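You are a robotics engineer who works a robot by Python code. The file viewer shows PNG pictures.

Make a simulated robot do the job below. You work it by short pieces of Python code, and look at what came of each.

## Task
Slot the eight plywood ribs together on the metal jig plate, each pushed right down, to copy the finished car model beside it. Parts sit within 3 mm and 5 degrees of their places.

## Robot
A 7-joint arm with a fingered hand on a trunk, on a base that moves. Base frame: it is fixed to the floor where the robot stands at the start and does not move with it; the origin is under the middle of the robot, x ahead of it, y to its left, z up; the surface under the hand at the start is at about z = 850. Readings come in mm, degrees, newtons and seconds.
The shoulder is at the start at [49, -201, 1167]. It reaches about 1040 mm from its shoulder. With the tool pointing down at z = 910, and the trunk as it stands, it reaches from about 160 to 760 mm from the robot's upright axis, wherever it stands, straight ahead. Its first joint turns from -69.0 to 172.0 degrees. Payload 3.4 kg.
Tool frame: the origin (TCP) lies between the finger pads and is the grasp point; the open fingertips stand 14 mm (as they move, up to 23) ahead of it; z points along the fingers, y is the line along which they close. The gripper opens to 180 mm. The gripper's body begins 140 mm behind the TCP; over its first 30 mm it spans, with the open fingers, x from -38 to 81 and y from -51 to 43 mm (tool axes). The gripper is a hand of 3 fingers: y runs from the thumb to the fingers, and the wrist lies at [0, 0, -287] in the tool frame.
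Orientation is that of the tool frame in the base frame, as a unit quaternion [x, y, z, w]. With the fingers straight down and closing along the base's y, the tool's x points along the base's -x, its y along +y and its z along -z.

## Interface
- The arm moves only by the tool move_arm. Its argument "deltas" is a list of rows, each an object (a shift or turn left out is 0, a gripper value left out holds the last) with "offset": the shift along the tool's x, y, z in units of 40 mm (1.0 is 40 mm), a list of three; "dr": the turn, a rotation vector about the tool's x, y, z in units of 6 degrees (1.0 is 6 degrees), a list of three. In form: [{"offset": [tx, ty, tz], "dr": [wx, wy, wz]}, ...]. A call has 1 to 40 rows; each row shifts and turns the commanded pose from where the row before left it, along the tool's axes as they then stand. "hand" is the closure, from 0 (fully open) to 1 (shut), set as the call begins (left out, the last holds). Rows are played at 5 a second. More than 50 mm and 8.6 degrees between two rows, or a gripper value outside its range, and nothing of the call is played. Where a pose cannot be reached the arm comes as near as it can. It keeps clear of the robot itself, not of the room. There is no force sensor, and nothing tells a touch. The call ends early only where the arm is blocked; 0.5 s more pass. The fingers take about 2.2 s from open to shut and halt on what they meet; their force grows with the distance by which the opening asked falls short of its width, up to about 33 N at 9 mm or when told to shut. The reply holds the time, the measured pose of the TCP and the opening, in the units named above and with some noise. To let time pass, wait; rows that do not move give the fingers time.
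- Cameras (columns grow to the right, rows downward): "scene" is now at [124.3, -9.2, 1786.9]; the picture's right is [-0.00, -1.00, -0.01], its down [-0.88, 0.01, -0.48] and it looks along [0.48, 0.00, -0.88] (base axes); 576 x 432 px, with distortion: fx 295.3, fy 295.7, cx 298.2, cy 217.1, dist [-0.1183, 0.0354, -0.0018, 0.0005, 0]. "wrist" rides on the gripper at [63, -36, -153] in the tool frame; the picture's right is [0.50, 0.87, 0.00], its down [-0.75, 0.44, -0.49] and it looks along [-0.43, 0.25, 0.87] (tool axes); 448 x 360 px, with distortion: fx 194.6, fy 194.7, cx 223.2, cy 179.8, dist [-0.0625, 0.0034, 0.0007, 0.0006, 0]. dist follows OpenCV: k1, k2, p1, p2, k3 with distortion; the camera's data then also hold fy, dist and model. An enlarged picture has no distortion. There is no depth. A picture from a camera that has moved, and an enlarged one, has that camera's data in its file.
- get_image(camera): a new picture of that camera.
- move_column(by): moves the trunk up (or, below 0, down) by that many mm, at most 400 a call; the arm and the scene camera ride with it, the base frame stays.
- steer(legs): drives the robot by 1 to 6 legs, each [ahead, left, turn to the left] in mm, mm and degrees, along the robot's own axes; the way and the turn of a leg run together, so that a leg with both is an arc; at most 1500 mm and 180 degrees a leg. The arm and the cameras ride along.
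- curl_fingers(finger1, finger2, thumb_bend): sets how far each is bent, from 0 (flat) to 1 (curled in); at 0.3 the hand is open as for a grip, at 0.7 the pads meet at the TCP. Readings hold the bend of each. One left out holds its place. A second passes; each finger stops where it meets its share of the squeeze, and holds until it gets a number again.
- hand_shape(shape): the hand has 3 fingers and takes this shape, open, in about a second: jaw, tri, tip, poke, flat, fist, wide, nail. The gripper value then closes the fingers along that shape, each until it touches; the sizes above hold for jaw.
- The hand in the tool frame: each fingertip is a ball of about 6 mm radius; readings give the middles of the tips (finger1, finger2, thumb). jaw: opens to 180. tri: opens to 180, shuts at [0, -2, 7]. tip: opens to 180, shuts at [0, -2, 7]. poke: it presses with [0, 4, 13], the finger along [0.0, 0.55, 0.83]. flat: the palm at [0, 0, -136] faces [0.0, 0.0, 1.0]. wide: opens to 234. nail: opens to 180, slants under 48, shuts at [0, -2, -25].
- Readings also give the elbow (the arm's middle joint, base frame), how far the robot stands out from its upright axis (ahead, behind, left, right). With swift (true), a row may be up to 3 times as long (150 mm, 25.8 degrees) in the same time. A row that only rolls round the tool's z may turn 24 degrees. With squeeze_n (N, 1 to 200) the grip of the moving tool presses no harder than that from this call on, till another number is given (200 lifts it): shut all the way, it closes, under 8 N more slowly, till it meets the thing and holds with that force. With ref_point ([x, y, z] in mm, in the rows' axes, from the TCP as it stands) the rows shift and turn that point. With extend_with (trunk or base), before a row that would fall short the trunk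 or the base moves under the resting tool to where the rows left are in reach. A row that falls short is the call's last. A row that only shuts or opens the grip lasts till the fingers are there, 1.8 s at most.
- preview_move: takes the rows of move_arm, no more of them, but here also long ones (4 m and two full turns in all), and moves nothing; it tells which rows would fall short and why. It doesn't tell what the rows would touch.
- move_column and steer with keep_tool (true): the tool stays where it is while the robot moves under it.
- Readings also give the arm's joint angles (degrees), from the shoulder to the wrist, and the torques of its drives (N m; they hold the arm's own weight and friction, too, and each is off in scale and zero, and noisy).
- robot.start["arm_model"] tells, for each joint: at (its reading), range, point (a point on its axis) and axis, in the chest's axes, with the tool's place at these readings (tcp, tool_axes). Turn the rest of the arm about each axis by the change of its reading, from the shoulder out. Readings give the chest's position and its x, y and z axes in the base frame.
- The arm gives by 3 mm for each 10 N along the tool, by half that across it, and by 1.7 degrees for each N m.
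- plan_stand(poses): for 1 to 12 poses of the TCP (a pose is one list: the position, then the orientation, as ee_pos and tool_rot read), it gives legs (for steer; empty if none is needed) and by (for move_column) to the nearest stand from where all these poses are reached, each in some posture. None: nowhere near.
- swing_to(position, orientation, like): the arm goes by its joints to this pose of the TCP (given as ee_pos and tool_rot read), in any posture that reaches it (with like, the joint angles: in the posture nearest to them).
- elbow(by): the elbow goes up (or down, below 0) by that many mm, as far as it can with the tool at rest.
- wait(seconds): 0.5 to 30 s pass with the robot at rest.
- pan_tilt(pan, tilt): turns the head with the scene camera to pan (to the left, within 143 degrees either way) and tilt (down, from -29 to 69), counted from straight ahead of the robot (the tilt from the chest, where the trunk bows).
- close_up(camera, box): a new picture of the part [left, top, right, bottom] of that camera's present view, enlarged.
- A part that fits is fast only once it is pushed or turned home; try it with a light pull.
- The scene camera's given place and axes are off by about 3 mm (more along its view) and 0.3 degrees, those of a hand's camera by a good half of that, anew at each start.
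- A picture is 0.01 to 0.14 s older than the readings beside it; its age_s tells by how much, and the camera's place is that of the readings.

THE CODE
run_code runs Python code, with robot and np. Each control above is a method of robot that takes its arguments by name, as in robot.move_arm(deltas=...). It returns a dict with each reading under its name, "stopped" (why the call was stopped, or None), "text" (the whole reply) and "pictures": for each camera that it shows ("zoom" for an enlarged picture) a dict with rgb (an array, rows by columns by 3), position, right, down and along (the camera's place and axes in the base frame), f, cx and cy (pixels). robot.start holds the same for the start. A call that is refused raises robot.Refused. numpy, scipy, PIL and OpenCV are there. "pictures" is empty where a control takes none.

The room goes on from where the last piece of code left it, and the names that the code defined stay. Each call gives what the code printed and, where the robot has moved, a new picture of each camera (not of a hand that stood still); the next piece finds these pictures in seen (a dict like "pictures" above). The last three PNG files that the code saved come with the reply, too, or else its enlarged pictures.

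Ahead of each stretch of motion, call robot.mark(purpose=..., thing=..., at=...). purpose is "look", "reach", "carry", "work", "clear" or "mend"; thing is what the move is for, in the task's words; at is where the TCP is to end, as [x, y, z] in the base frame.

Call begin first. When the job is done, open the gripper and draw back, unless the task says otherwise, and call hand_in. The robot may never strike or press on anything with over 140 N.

Request:
begin()

```text
The code runs in /workdir/runs/start0.
t: 0.0
ee_pos: [417.4, -318.7, 1142.0]
tool_rot: [0.001, 1.0, 0.001, 0.0]
gripper_width: 179.7
shape: jaw
bend: [0.3, 0.3, 0.3]
fingertips: [[83.1, 48.3, 7.1], [-82.8, 48.3, 5.6], [0.1, -96.0, 7.1]]
joint angles: [2.2, 133.5, 13.6, 105.1, -46.3, 86.1, 110.3]
joint torques: [9.13, 14.25, 9.67, -5.01, 1.09, 0.04, -0.16]
elbow: [93.5, -475.5, 1434.1]
trunk travel left (down, up): [-275.0, 267.0]
robot x, y, heading: [3.9, 2.0, 0.0]
stands out: [510.0, 256.0, 237.0, 566.0]
chest position: [32.3, -5.0, 1168.8]
chest axes: [[0.9952, 0.0005, -0.098], [0.0, 1.0, 0.005], [0.098, -0.005, 0.9952]]
head pan, tilt: [-0.2, 61.0]
at 0 s; pictures: scene, wrist
```

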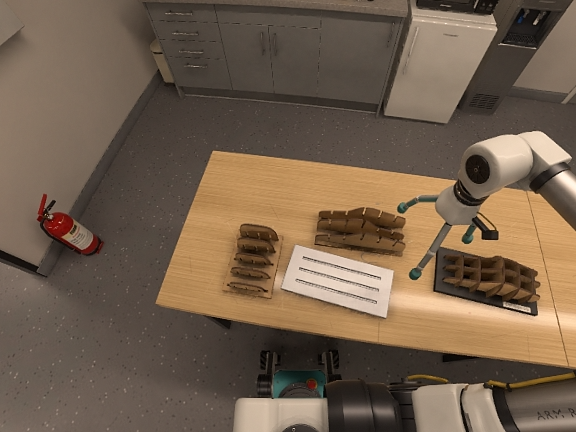

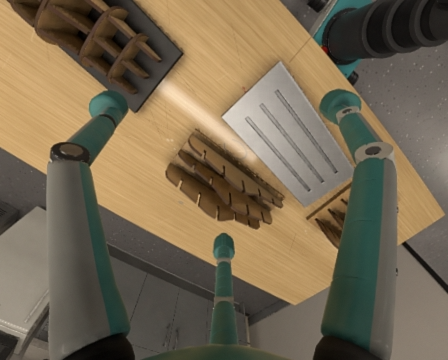

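```python
import json, os
from PIL import Image
print(robot.start.keys())
for k,v in robot.start.items():
    if k not in ('pictures','text'): print(k, v)
for c,p in robot.start['pictures'].items():
    print(c,{k:v for k,v in p.items() if k!='rgb'})
Z={}
def zoom(name,cam,box):
    r=robot.close_up(camera=cam,box=box)
    p=r['pictures']['zoom']; Z[name]=p
    Image.fromarray(p['rgb']).save(name+'.png')
    print(name,p['rgb'].shape,{k:v for k,v in p.items() if k!='rgb'})
    return p
zoom('z_cross','scene',[205,215,305,305])
zoom('z_long','scene',[305,190,415,270])
zoom('z_model','scene',[425,235,545,325])
```

```text
dict_keys(['stopped', 'text', 't', 'ee_pos', 'tool_rot', 'gripper_width', 'shape', 'bend', 'fingertips', 'joint angles', 'joint torques', 'elbow', 'trunk travel left (down, up)', 'robot x, y, heading', 'stands out', 'chest position', 'chest axes', 'head pan, tilt', 'pictures', 'arm_model'])
stopped None
t 0.0
ee_pos [417.4, -318.7, 1142.0]
tool_rot [0.001, 1.0, 0.001, 0.0]
gripper_width 179.7
shape jaw
bend [0.3, 0.3, 0.3]
fingertips [[83.1, 48.3, 7.1], [-82.8, 48.3, 5.6], [0.1, -96.0, 7.1]]
joint angles [2.2, 133.5, 13.6, 105.1, -46.3, 86.1, 110.3]
joint torques [9.13, 14.25, 9.67, -5.01, 1.09, 0.04, -0.16]
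elbow [93.5, -475.5, 1434.1]
trunk travel left (down, up) [-275.0, 267.0]
robot x, y, heading [3.9, 2.0, 0.0]
stands out [510.0, 256.0, 237.0, 566.0]
chest position [32.3, -5.0, 1168.8]
chest axes [[0.9952, 0.0005, -0.098], [0.0, 1.0, 0.005], [0.098, -0.005, 0.9952]]
head pan, tilt [-0.2, 61.0]
arm_model {'at': [2.18, 133.49, 13.6, 105.06, -46.25, 86.06, 110.33], 'range': [[-66.0, 170.0], [-23.0, 147.0], [-147.0, 147.0], [2.0, 144.0], [-164.0, 164.0], [-115.0, 115.0], [-172.0, 172.0]], 'point': [[17.3, -120.2, 1.0], [17.3, -195.1, 1.4], [14.0, -278.5, 81.2], [37.4, -467.8, 274.1], [151.3, -449.7, 299.7], [355.2, -304.2, 302.2], [360.7, -304.7, 247.4]], 'axis': [[-0.0005, -1.0, 0.005], [-0.9992, 0.0003, -0.0402], [-0.028, -0.7221, 0.6912], [-0.2629, 0.6725, 0.6918], [0.9386, 0.3444, 0.0219], [-0.3433, 0.9382, -0.043], [0.0998, -0.0091, -0.995]], 'slides': [False, False, False, False, False, False, False], 'tcp': [383.9, -306.8, 16.4], 'tool_axes': [[-0.995, 0.0016, -0.0998], [0.0025, 1.0, -0.0089], [0.0998, -0.0091, -0.995]]}
scene {'position': array([ 124.3,   -9.2, 1786.9]), 'right': array([-0.0033, -1.    , -0.005 ]), 'down': array([-0.8757,  0.0053, -0.4828]), 'along': array([ 0.4828,  0.0028, -0.8757]), 'f': 295.3, 'cx': 298.2, 'cy': 217.1, 'fy': 295.7, 'dist': array([-0.1183,  0.0354, -0.0018,  0.0005,  0.    ]), 'model': 'radial', 'age_s': 0.04}
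wrist {'position': array([ 353.9, -353.6, 1294.9]), 'right': array([-0.4992,  0.8665,  0.0014]), 'down': array([0.7541, 0.4337, 0.4932]), 'along': array([ 0.4267,  0.2472, -0.8699]), 'f': 194.6, 'cx': 223.2, 'cy': 179.8, 'fy': 194.7, 'dist': array([-0.0625,  0.0034,  0.0007,  0.0006,  0.    ]), 'model': 'radial', 'age_s': 0.027}
z_cross (435, 576, 3) {'position': array([ 124.3,   -9.2, 1786.9]), 'right': array([-0.0033, -1.    , -0.005 ]), 'down': array([-0.8757,  0.0053, -0.4828]), 'along': array([ 0.4828,  0.0028, -0.8757]), 'f': 1394.3, 'cx': 496.9, 'cy': 10.0, 'age_s': 0.04}
z_long (435, 576, 3) {'position': array([ 124.3,   -9.2, 1786.9]), 'right': array([-0.0033, -1.    , -0.005 ]), 'down': array([-0.8757,  0.0053, -0.4828]), 'along': array([ 0.4828,  0.0028, -0.8757]), 'f': 1510.2, 'cx': -34.8, 'cy': 149.3, 'age_s': 0.04}
z_model (435, 576, 3) {'position': array([ 124.3,   -9.2, 1786.9]), 'right': array([-0.0033, -1.    , -0.005 ]), 'down': array([-0.8757,  0.0053, -0.4828]), 'along': array([ 0.4828,  0.0028, -0.8757]), 'f': 1220.0, 'cx': -535.4, 'cy': -64.3, 'age_s': 0.04}
at 0 s; pictures: z_cross.png, z_long.png, z_model.png
```

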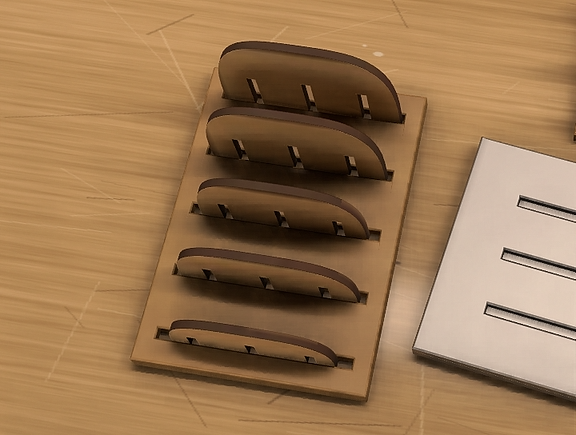

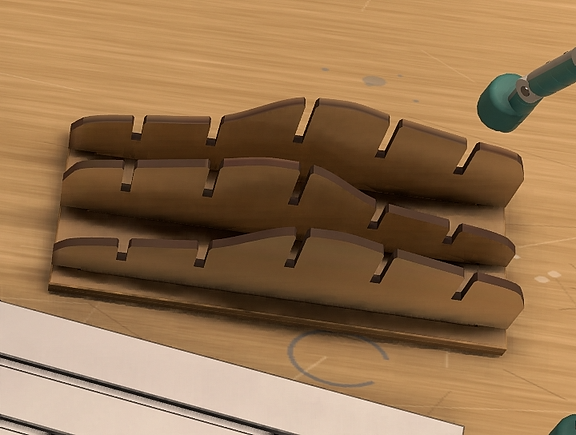

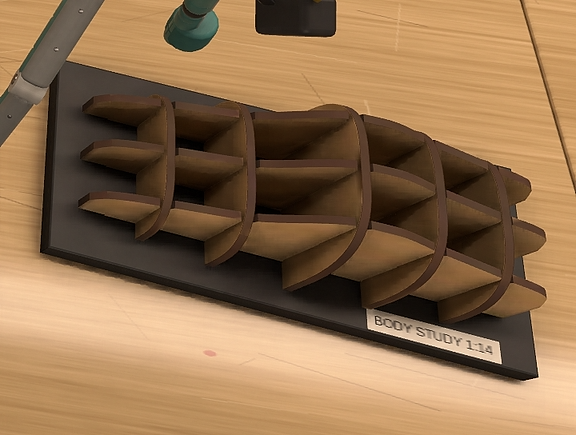

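```python
zoom('z_jig','scene',[275,235,400,325])
zoom('w_model','wrist',[20,0,190,130])
zoom('w_long','wrist',[155,120,295,235])
```

```text
z_jig (435, 576, 3) {'position': array([ 124.3,   -9.2, 1786.9]), 'right': array([-0.0033, -1.    , -0.005 ]), 'down': array([-0.8757,  0.0053, -0.4828]), 'along': array([ 0.4828,  0.0028, -0.8757]), 'f': 1323.3, 'cx': 105.7, 'cy': -71.9, 'age_s': 0.04}
w_model (358, 448, 3) {'position': array([ 353.9, -353.6, 1294.9]), 'right': array([-0.4992,  0.8665,  0.0014]), 'down': array([0.7541, 0.4337, 0.4932]), 'along': array([ 0.4267,  0.2472, -0.8699]), 'f': 425.5, 'cx': 520.9, 'cy': 464.4, 'age_s': 0.027}
w_long (358, 448, 3) {'position': array([ 353.9, -353.6, 1294.9]), 'right': array([-0.4992,  0.8665,  0.0014]), 'down': array([0.7541, 0.4337, 0.4932]), 'along': array([ 0.4267,  0.2472, -0.8699]), 'f': 598.3, 'cx': 218.4, 'cy': 186.5, 'age_s': 0.027}
at 0 s; pictures: z_jig.png, w_model.png, w_long.png
```

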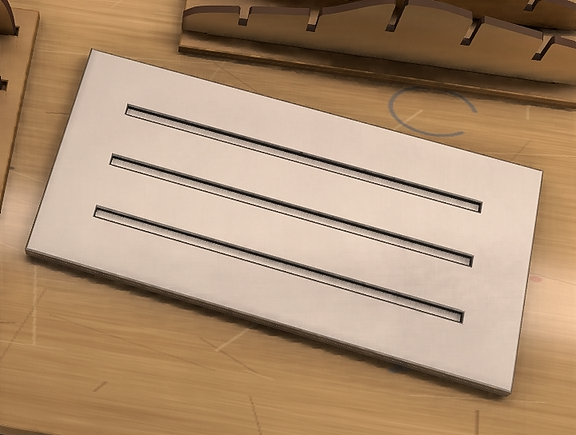

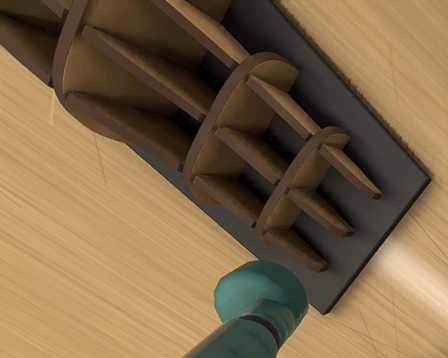

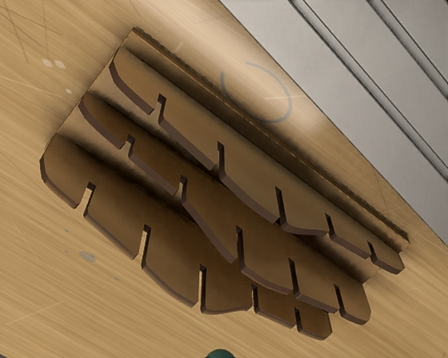

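```python
import cv2
def save_up(name,p,s=2,gamma=0.75):
    im=p['rgb'].astype(np.float32)/255
    im=(im**gamma*255).clip(0,255).astype(np.uint8)
    im=cv2.resize(im,None,fx=s,fy=s,interpolation=cv2.INTER_CUBIC)
    Image.fromarray(im).save(name+'.png')
def zq(name,cam,box,s=2,gamma=0.75):
    r=robot.close_up(camera=cam,box=box)
    p=r['pictures']['zoom']; Z[name]=p
    save_up(name,p,s,gamma)
    print(name,p['rgb'].shape,p['f'],p['cx'],p['cy'])
    return p
zq('m1','scene',[430,243,500,303])
zq('m2','scene',[475,248,545,318])
zq('l1','scene',[310,198,412,262])
```

```text
m1 (435, 576, 3) 1973.9 -880.6 -177.9
m2 (435, 576, 3) 1650.9 -978.4 -181.5
l1 (435, 576, 3) 1631.4 -65.4 144.3
at 0 s; pictures: m1.png, m2.png, l1.png
```

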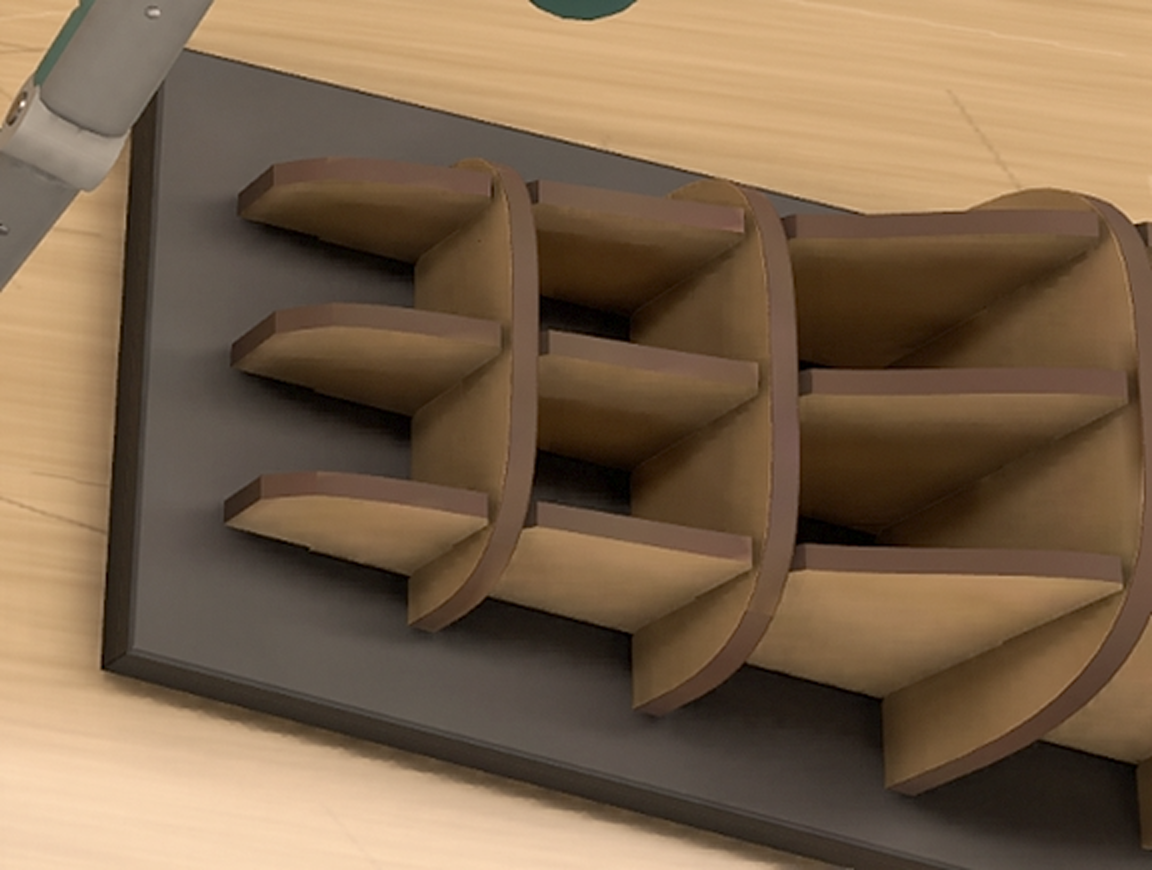

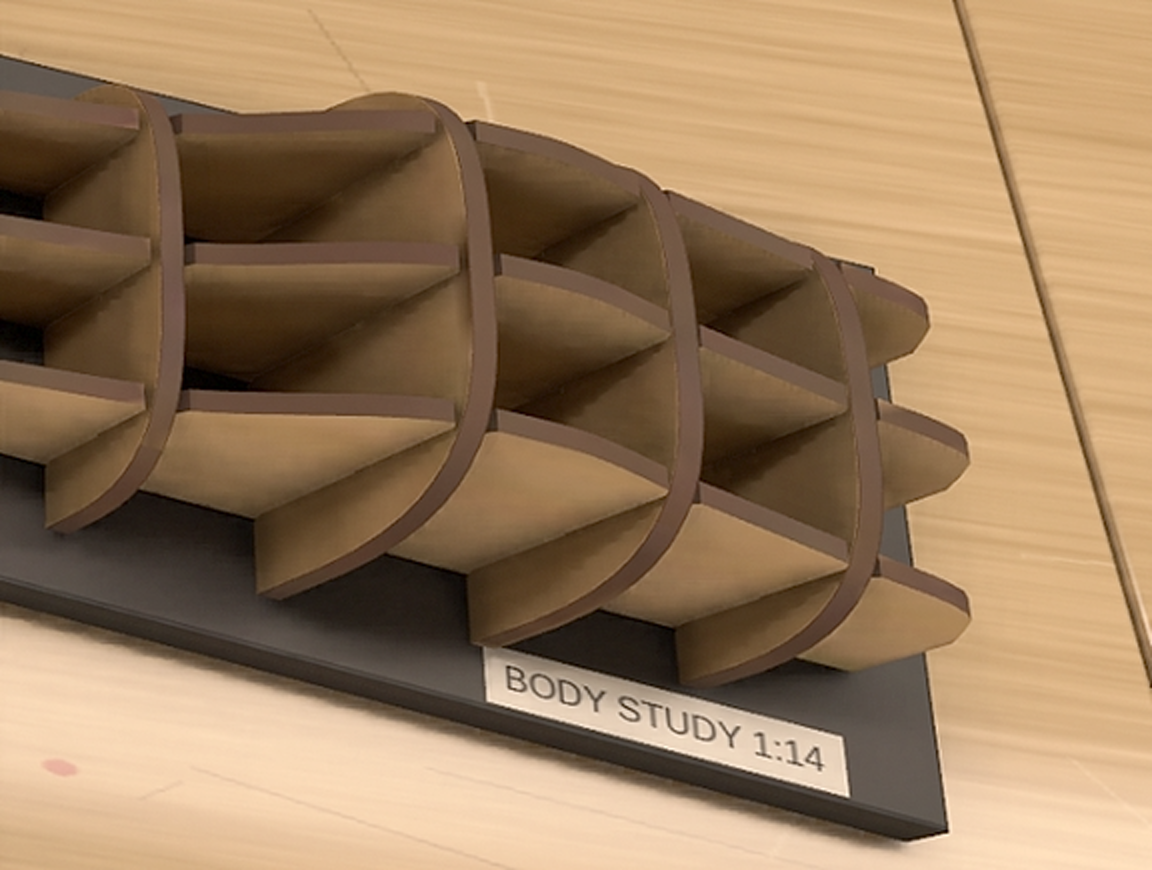

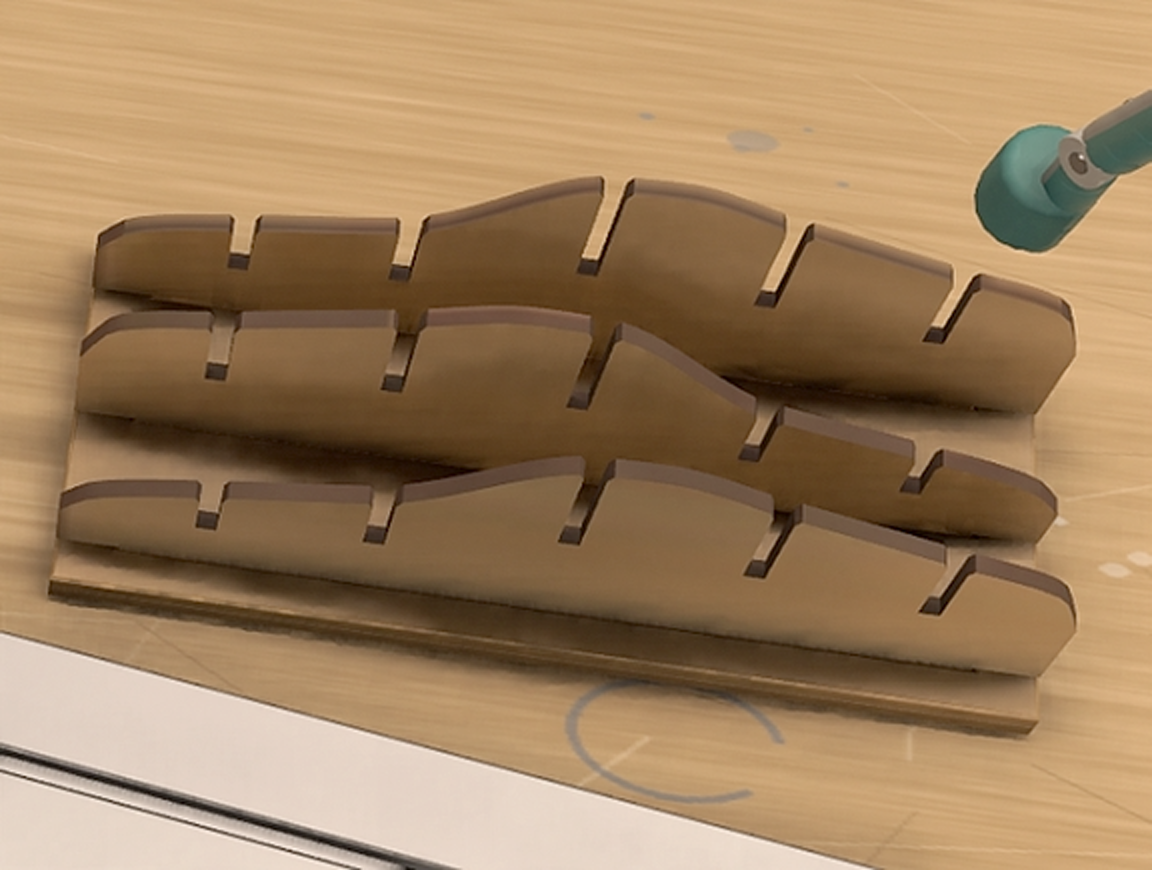

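```python
zq('c1','scene',[212,218,290,302])
zq('wj','wrist',[212,50,372,215])
zq('j1','scene',[277,240,397,322])
```

```text
c1 (435, 576, 3) 1498.6 532.1 -4.8
wj (358, 448, 3) 396.0 73.2 284.0
j1 (435, 576, 3) 1380.2 100.8 -88.3
at 0 s; pictures: c1.png, wj.png, j1.png
```

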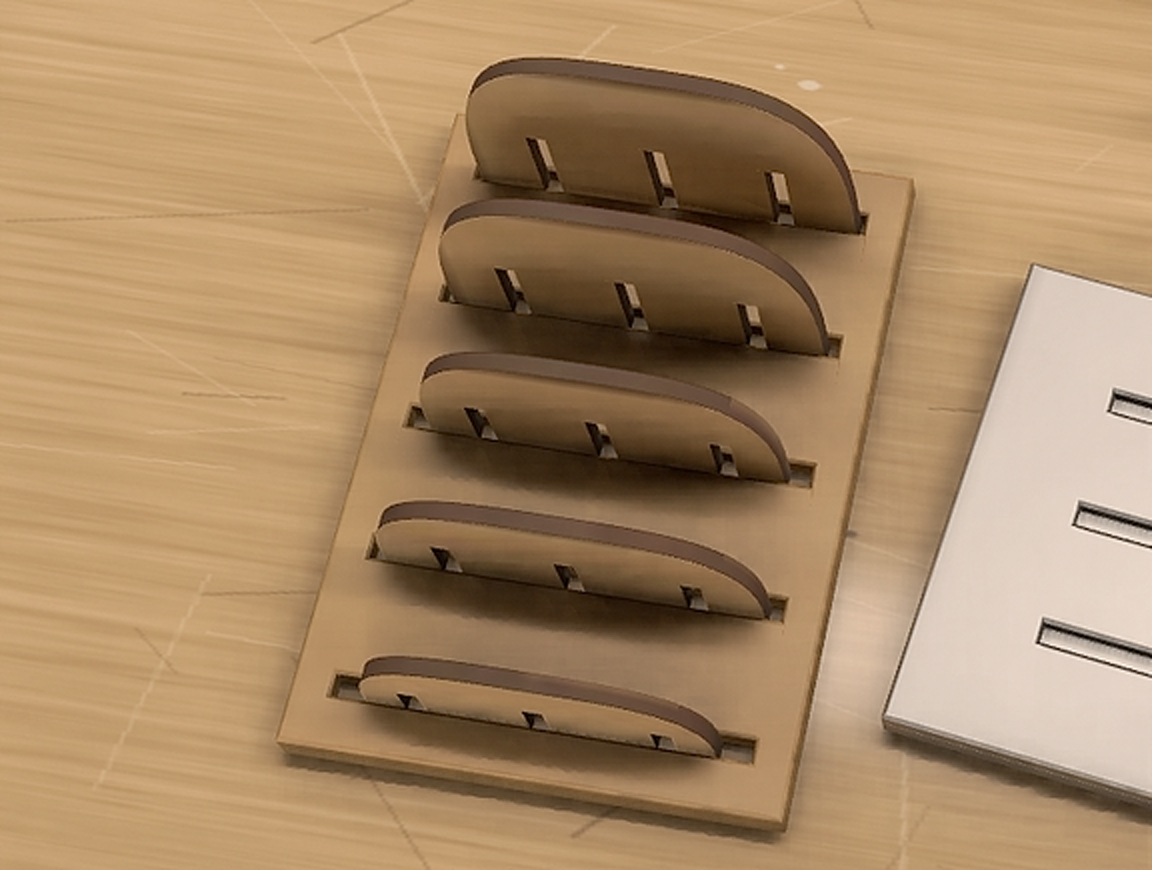

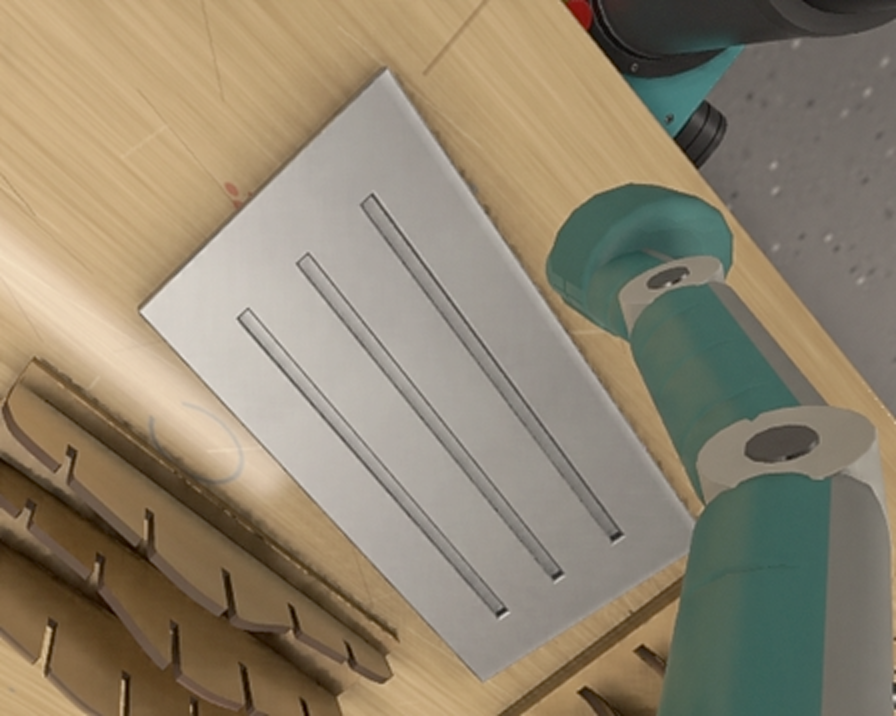

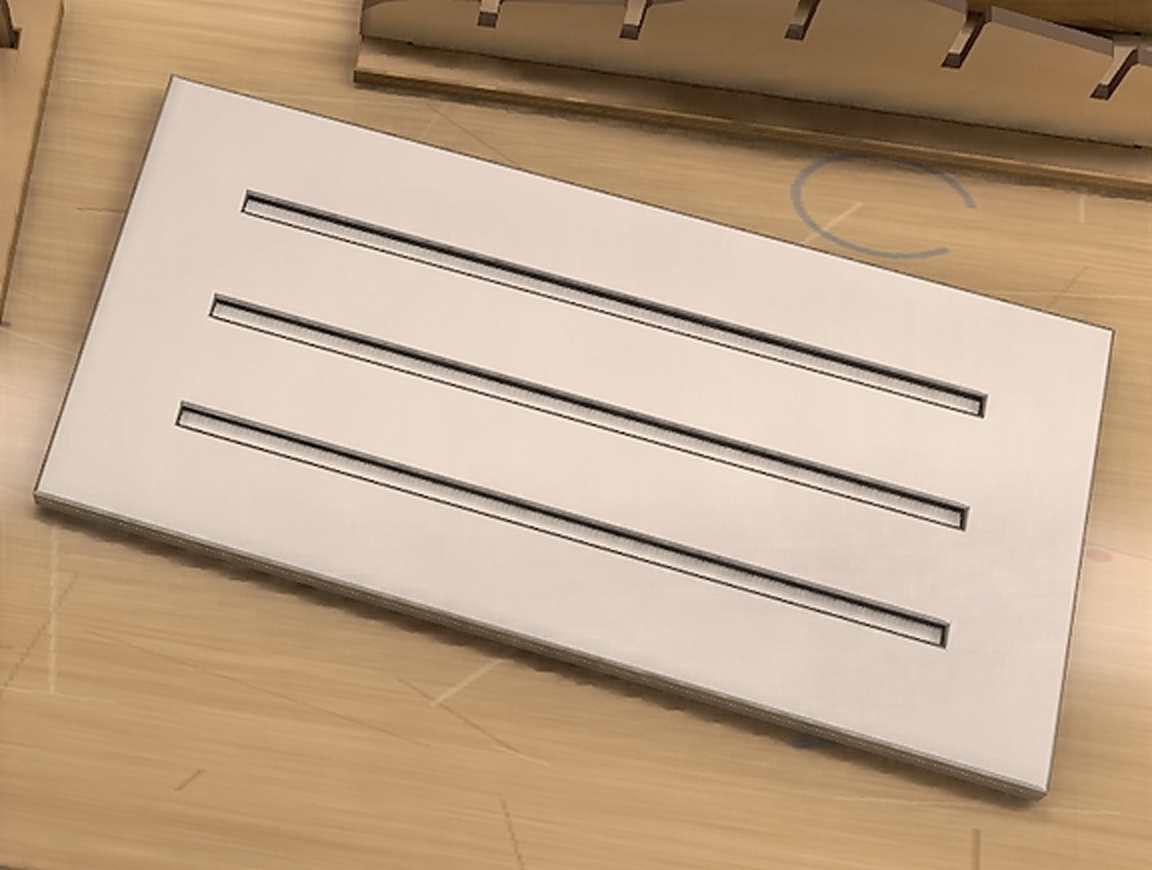

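```python
from scipy.spatial.transform import Rotation as Rot
from scipy.optimize import least_squares
np.set_printoptions(precision=2,suppress=True,linewidth=150)
def camR(p):
    M=np.array([p['right'],p['down'],p['along']],float).T
    U,_,Vt=np.linalg.svd(M); return U@Vt
def ray(p,uv,s=2):
    u=(uv[0]+0.5)/s-0.5; v=(uv[1]+0.5)/s-0.5
    d=np.array([(u-p['cx'])/p['f'],(v-p['cy'])/p.get('fy',p['f']),1.0])
    if 'dist' in p:
        K=np.array([[p['f'],0,p['cx']],[0,p['fy'],p['cy']],[0,0,1]])
        q=cv2.undistortPoints(np.array([[[u,v]]],float),K,np.array(p['dist']))[0,0]
        d=np.array([q[0],q[1],1.0])
    d=camR(p)@d
    return np.array(p['position'],float), d/np.linalg.norm(d)
def proj(p,X,s=2):
    X=np.atleast_2d(X)
    c=(X-np.array(p['position']))@camR(p)
    x=c[:,0]/c[:,2]; y=c[:,1]/c[:,2]
    if 'dist' in p:
        k1,k2,p1,p2,k3=p['dist']; r2=x*x+y*y
        fr=1+k1*r2+k2*r2*r2+k3*r2**3
        x,y=x*fr+2*p1*x*y+p2*(r2+2*x*x), y*fr+p1*(r2+2*y*y)+2*p2*x*y
    u=x*p['f']+p['cx']; v=y*p.get('fy',p['f'])+p['cy']
    return np.stack([(u+0.5)*s-0.5,(v+0.5)*s-0.5],1)
def onz(p,uv,z,s=2):
    o,d=ray(p,uv,s); return o+d*(z-o[2])/d[2]
def onplane(p,uv,P,n,s=2):
    o,d=ray(p,uv,s); return o+d*np.dot(P-o,n)/np.dot(d,n)
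def tri(rays):
    A=np.zeros((3,3));b=np.zeros(3)
    for o,d in rays:
        M=np.eye(3)-np.outer(d,d);A+=M;b+=M@o
    X=np.linalg.solve(A,b)
    return X,[np.linalg.norm(np.cross(X-o,d)) for o,d in rays]
pairs={'farR':((1113,330),(139,311)),'nearR':((1047,791),(386,67)),'farL':((173,75),(483,682)),
'g1R':((986,406),(241,313)),'g2R':((967,519),(302,257)),'g3R':((948,636),(367,198)),
'g1L':((244,201),(504,615)),'g2L':((212,305),(559,579)),'g3L':((179,414),(618,540))}
for k,(a,b) in pairs.items():
    X,e=tri([ray(Z['j1'],a),ray(Z['wj'],b)]);print(k,X,np.array(e))
```

```text
farR [ 427.34 -314.91  880.47] [1.65 1.65]
nearR [ 279.54 -271.26  871.77] [2.68 2.68]
farL [524.93   4.53 872.57] [0.24 0.24]
g1R [ 402.47 -268.94  877.  ] [1.96 1.96]
g2R [ 364.75 -257.45  875.74] [2.1 2.1]
g3R [ 327.1  -245.98  875.13] [2.38 2.38]
g1L [477.12 -20.49 872.77] [0.31 0.31]
g2L [439.84  -8.95 872.05] [0.81 0.81]
g3L [401.86   2.53 871.54] [1.08 1.08]
at 0 s; pictures: none, as the robot has not moved
```

```python
zq('h1','scene',[385,165,515,290])
zq('h2','wrist',[40,70,150,180])
zq('h3','wrist',[185,220,265,310])
```

```text
h1 (435, 576, 3) 964.9 -233.9 179.5
h2 (358, 448, 3) 579.5 632.3 357.7
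h3 (358, 448, 3) 742.6 217.1 -153.8
at 0 s; pictures: h1.png, h2.png, h3.png
```

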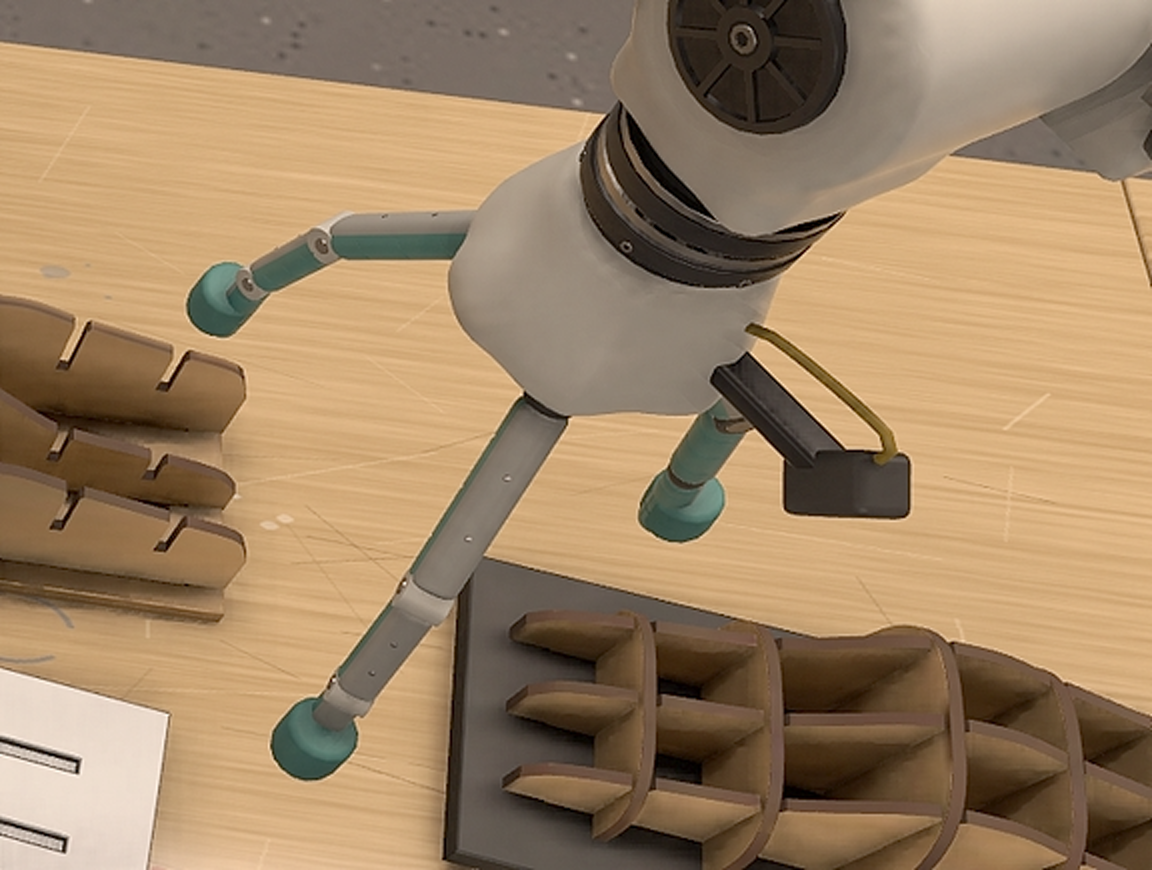

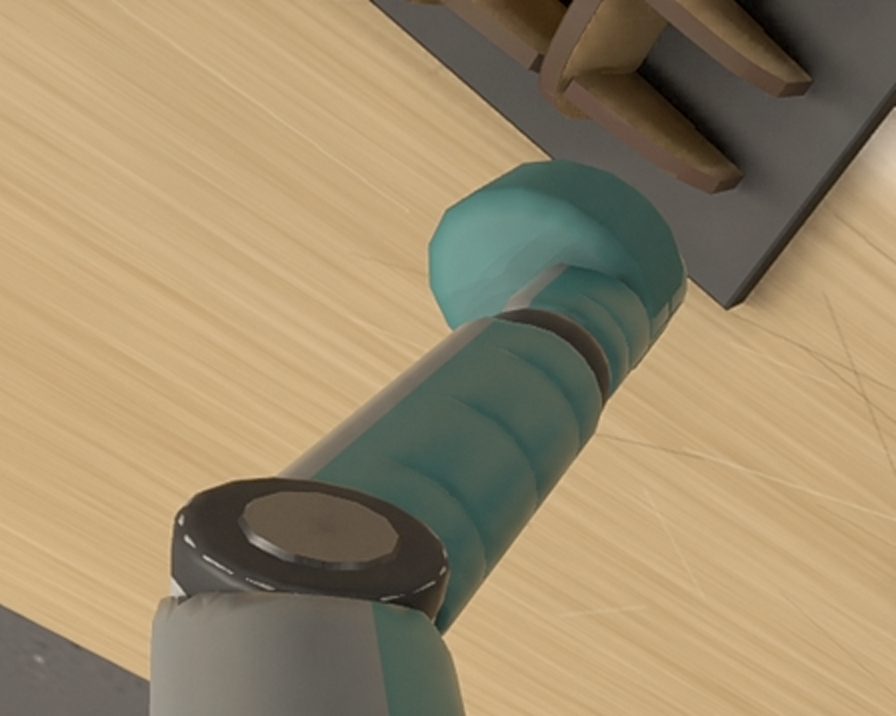

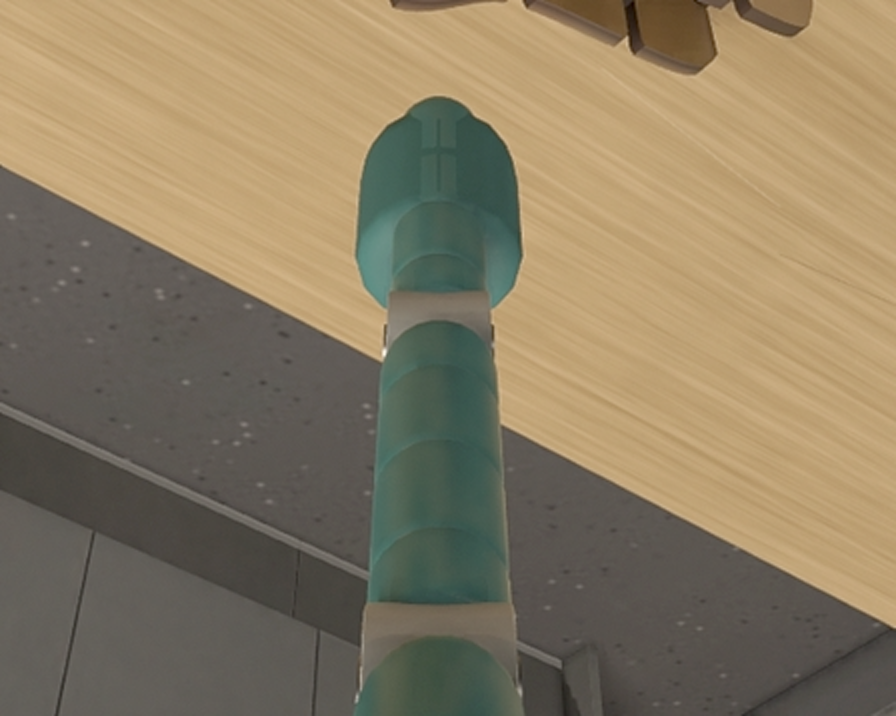

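```python
zq('l2','scene',[310,205,362,257])
zq('l3','scene',[358,205,412,260])
for z in (862,866,870):
    print('z',z)
    for k,(a,b) in pairs.items(): print(' ',k,onz(Z['j1'],a,z),onz(Z['wj'],b,z))
```

```text
l2 (435, 576, 3) 2458.6 -28.8 100.5
l3 (435, 576, 3) 2295.3 -396.7 94.6
z 862
  farR [ 431.85 -321.58  862.  ] [ 432.27 -312.6   862.  ]
  nearR [ 278.98 -275.63  862.  ] [ 280.09 -267.81  862.  ]
  farL [529.82   4.7  862.  ] [528.95  13.4  862.  ]
  g1R [ 405.11 -273.8   862.  ] [ 406.13 -265.12  862.  ]
  g2R [ 366.38 -262.    862.  ] [ 367.07 -253.34  862.  ]
  g3R [ 327.86 -250.48  862.  ] [ 328.41 -241.4   862.  ]
  g1L [480.94 -20.65 862.  ] [480.59 -11.87 862.  ]
  g2L [442.45  -9.07 862.  ] [442.71  -0.4  862.  ]
  g3L [403.64   2.42 862.  ] [404.01  11.05 862.  ]
z 866
  farR [ 430.52 -320.22  866.  ] [ 431.55 -312.97  866.  ]
  nearR [ 278.32 -274.47  866.  ] [ 280.78 -268.6   866.  ]
  farL [528.07   4.64 866.  ] [527.33  10.01 866.  ]
  g1R [ 403.89 -272.66  866.  ] [ 405.65 -265.94  866.  ]
  g2R [ 365.33 -260.91  866.  ] [ 366.95 -254.26  866.  ]
  g3R [ 326.98 -249.44  866.  ] [ 328.65 -242.44  866.  ]
  g1L [479.4 -20.6 866. ] [479.42 -15.02 866.  ]
  g2L [441.07  -9.07 866.  ] [441.89  -3.67 866.  ]
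  g3L [402.43   2.37 866.  ] [403.55   7.68 866.  ]
z 870
  farR [ 429.19 -318.87  870.  ] [ 430.83 -313.35  870.  ]
  nearR [ 277.65 -273.32  870.  ] [ 281.46 -269.39  870.  ]
  farL [526.32   4.58 870.  ] [525.72   6.62 870.  ]
  g1R [ 402.68 -271.51  870.  ] [ 405.17 -266.76  870.  ]
  g2R [ 364.29 -259.81  870.  ] [ 366.83 -255.19  870.  ]
  g3R [ 326.1  -248.39  870.  ] [ 328.88 -243.48  870.  ]
  g1L [477.85 -20.55 870.  ] [478.24 -18.18 870.  ]
  g2L [439.7   -9.08 870.  ] [441.07  -6.93 870.  ]
  g3L [401.22   2.32 870.  ] [403.08   4.31 870.  ]
at 0 s; pictures: l2.png, l3.png
```

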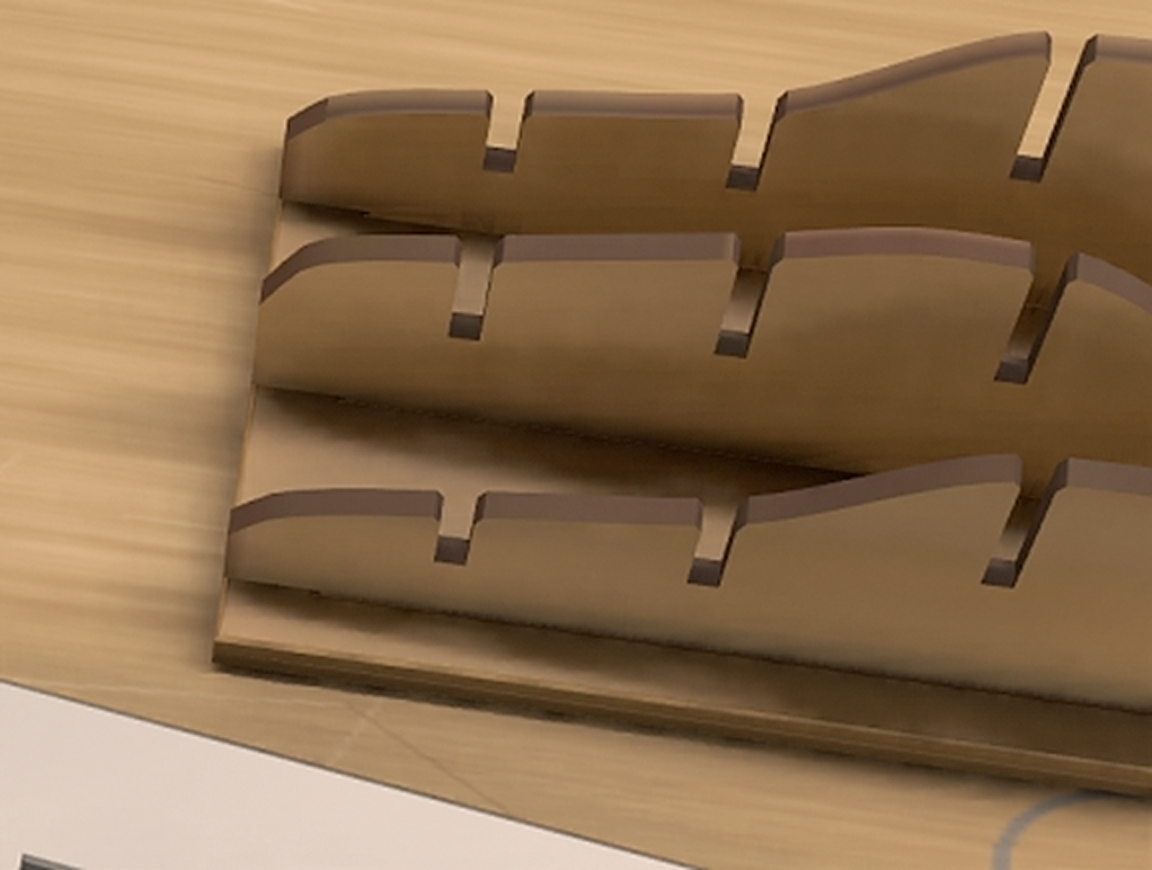

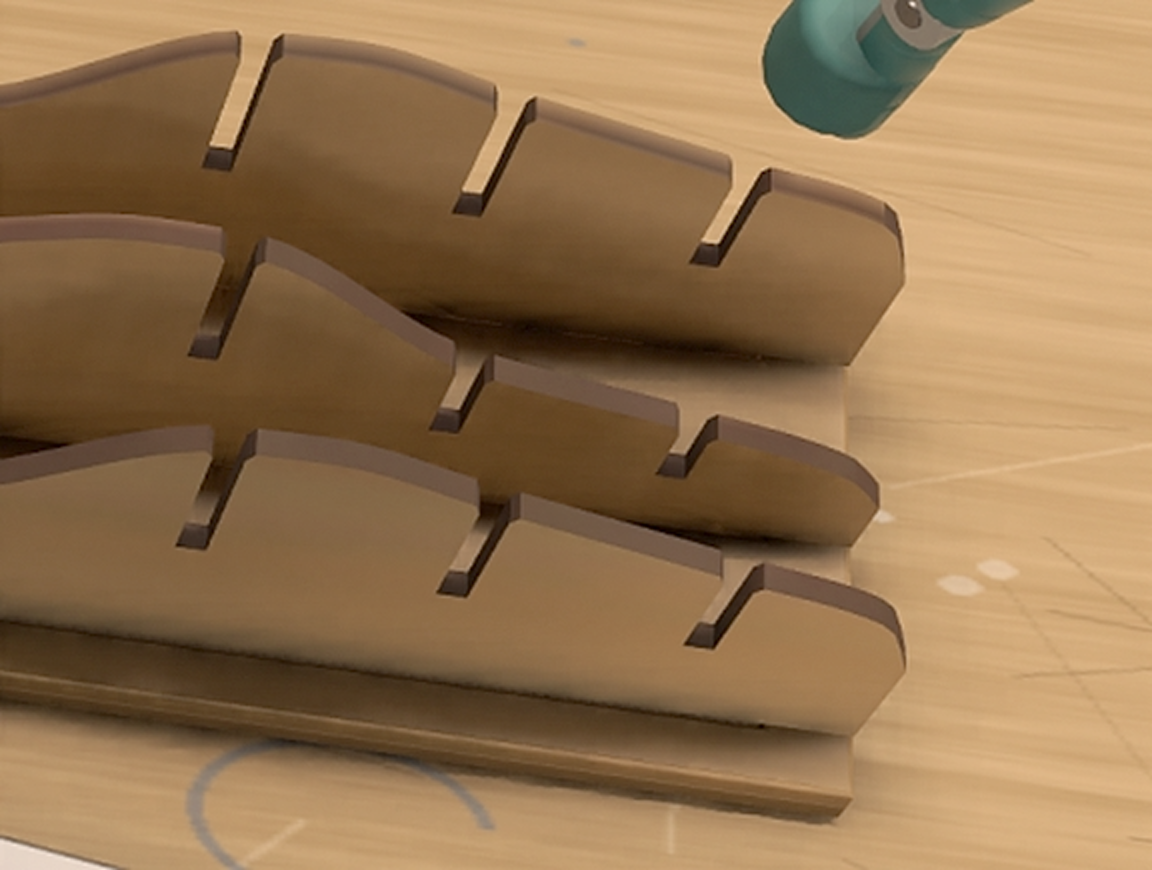

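```python
def rectify(p,O,ex,ey,xr,yr,ppm=3,grid=10,gamma=0.7):
    xs=np.arange(xr[0],xr[1],1/ppm); ys=np.arange(yr[1],yr[0],-1/ppm)
    X,Y=np.meshgrid(xs,ys)
    P=O+X[...,None]*ex+Y[...,None]*ey
    uv=proj(p,P.reshape(-1,3),1).reshape(*X.shape,2).astype(np.float32)
    im=cv2.remap(p['rgb'],uv[...,0],uv[...,1],cv2.INTER_CUBIC)
    im=((im/255.)**gamma*255).astype(np.uint8).copy()
    if grid:
        ov=im.copy()
        for x in range(int(np.ceil(xr[0]/grid))*grid,int(xr[1]),grid):
            c=int(round((x-xr[0])*ppm)); cv2.line(ov,(c,0),(c,im.shape[0]),(0,255,255) if x%(5*grid)==0 else (255,255,255),1)
        for y in range(int(np.ceil(yr[0]/grid))*grid,int(yr[1]),grid):
            c=int(round((yr[1]-y)*ppm)); cv2.line(ov,(0,c),(im.shape[1],c),(0,255,255) if y%(5*grid)==0 else (255,255,255),1)
        im=cv2.addWeighted(ov,0.3,im,0.7,0)
        for x in range(int(np.ceil(xr[0]/grid))*grid,int(xr[1]),grid):
            if x%(2*grid)==0: cv2.putText(im,str(x),(int((x-xr[0])*ppm)-8,im.shape[0]-3),0,0.35,(0,0,255),1)
        for y in range(int(np.ceil(yr[0]/grid))*grid,int(yr[1]),grid):
            cv2.putText(im,str(y),(0,int((yr[1]-y)*ppm)+4),0,0.35,(0,0,255),1)
    return im
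zr=862
ez=np.array([0,0,1.])
# bottom corners of the near faces of the long ribs
L={'A':(onz(Z['l2'],(227,576),zr),onz(Z['l3'],(853,737),zr)),
   'B':(onz(Z['l2'],(254,385),zr),onz(Z['l3'],(848,547),zr)),
   'C':(onz(Z['l2'],(281,199),zr),onz(Z['l3'],(848,365),zr))}
ims=[]
for k,(a,b) in L.items():
    d=b-a;print(k,a,b,np.linalg.norm(d),np.degrees(np.arctan2(d[1],d[0])))
    ims.append(rectify(Z['l1'],(a+b)/2,d/np.linalg.norm(d),ez,(-165,165),(-10,100),ppm=3.5))
Image.fromarray(np.vstack(ims)).save('rect.png')
print('rack corners',onz(Z['l2'],(214,642),zr),onz(Z['l3'],(851,799),zr))
```

```text
A [545.76 -64.5  862.  ] [ 497.43 -360.44  862.  ] 299.8589094608071 -99.27470097679685
B [589.75 -71.56 862.  ] [ 542.22 -367.24  862.  ] 299.47735536449227 -99.13361409998717
C [634.41 -78.86 862.  ] [ 586.99 -375.1   862.  ] 300.00951151810614 -99.09487391207253
rack corners [530.97 -61.38 862.  ] [ 483.23 -357.51  862.  ]
at 0 s; pictures: rect.png
```

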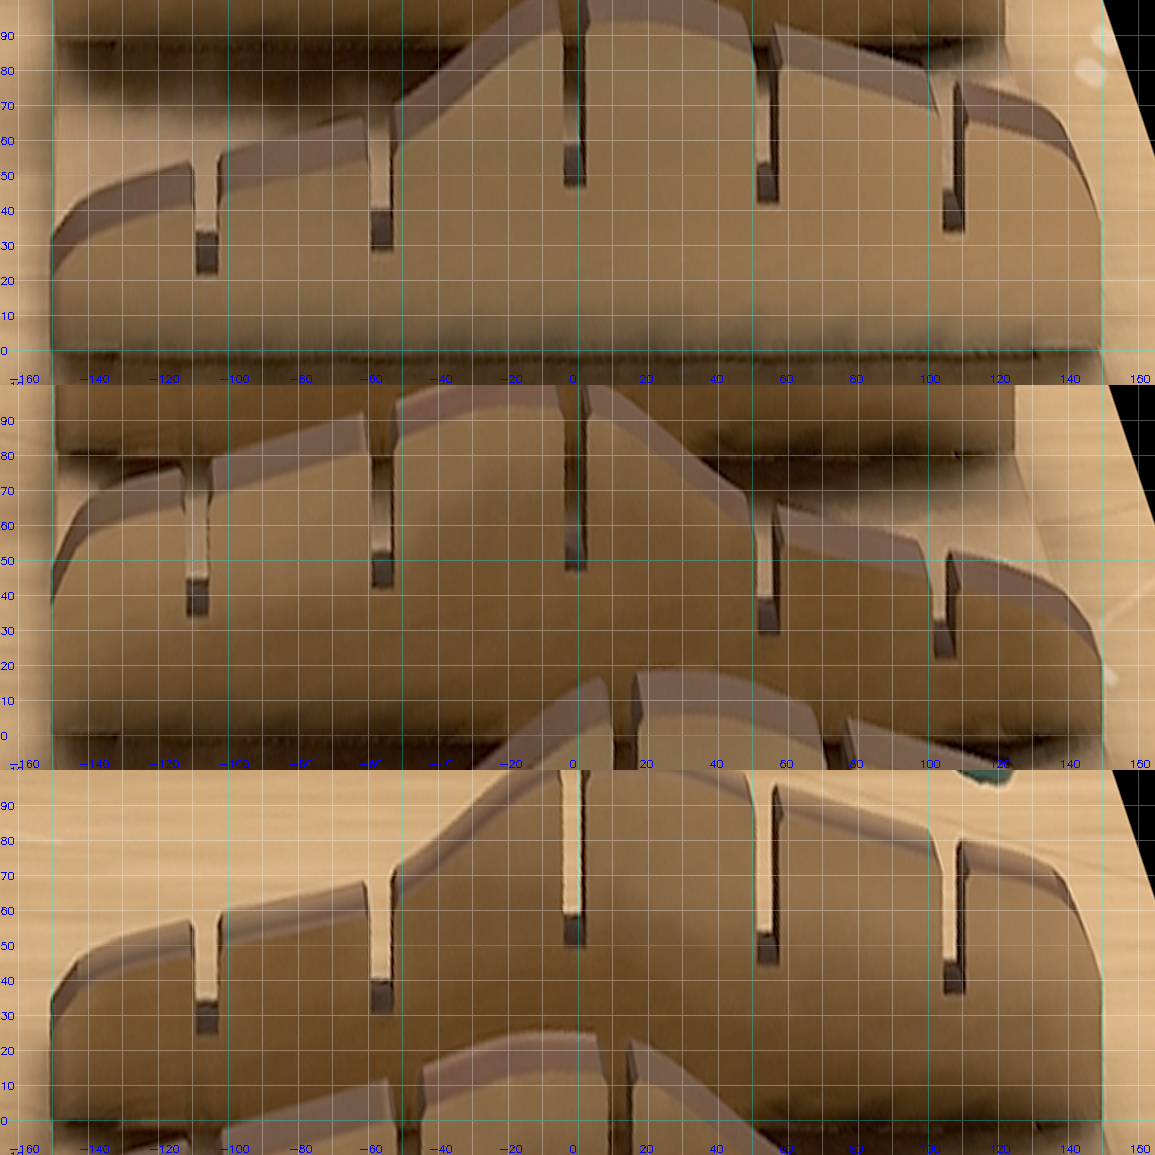

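```python
zq('c2','scene',[228,219,286,263])
zq('c3','scene',[221,255,279,299])
```

```text
c2 (435, 576, 3) 2890.7 694.9 -18.3
c3 (435, 576, 3) 2825.7 756.5 -363.2
at 0 s; pictures: c2.png, c3.png
```

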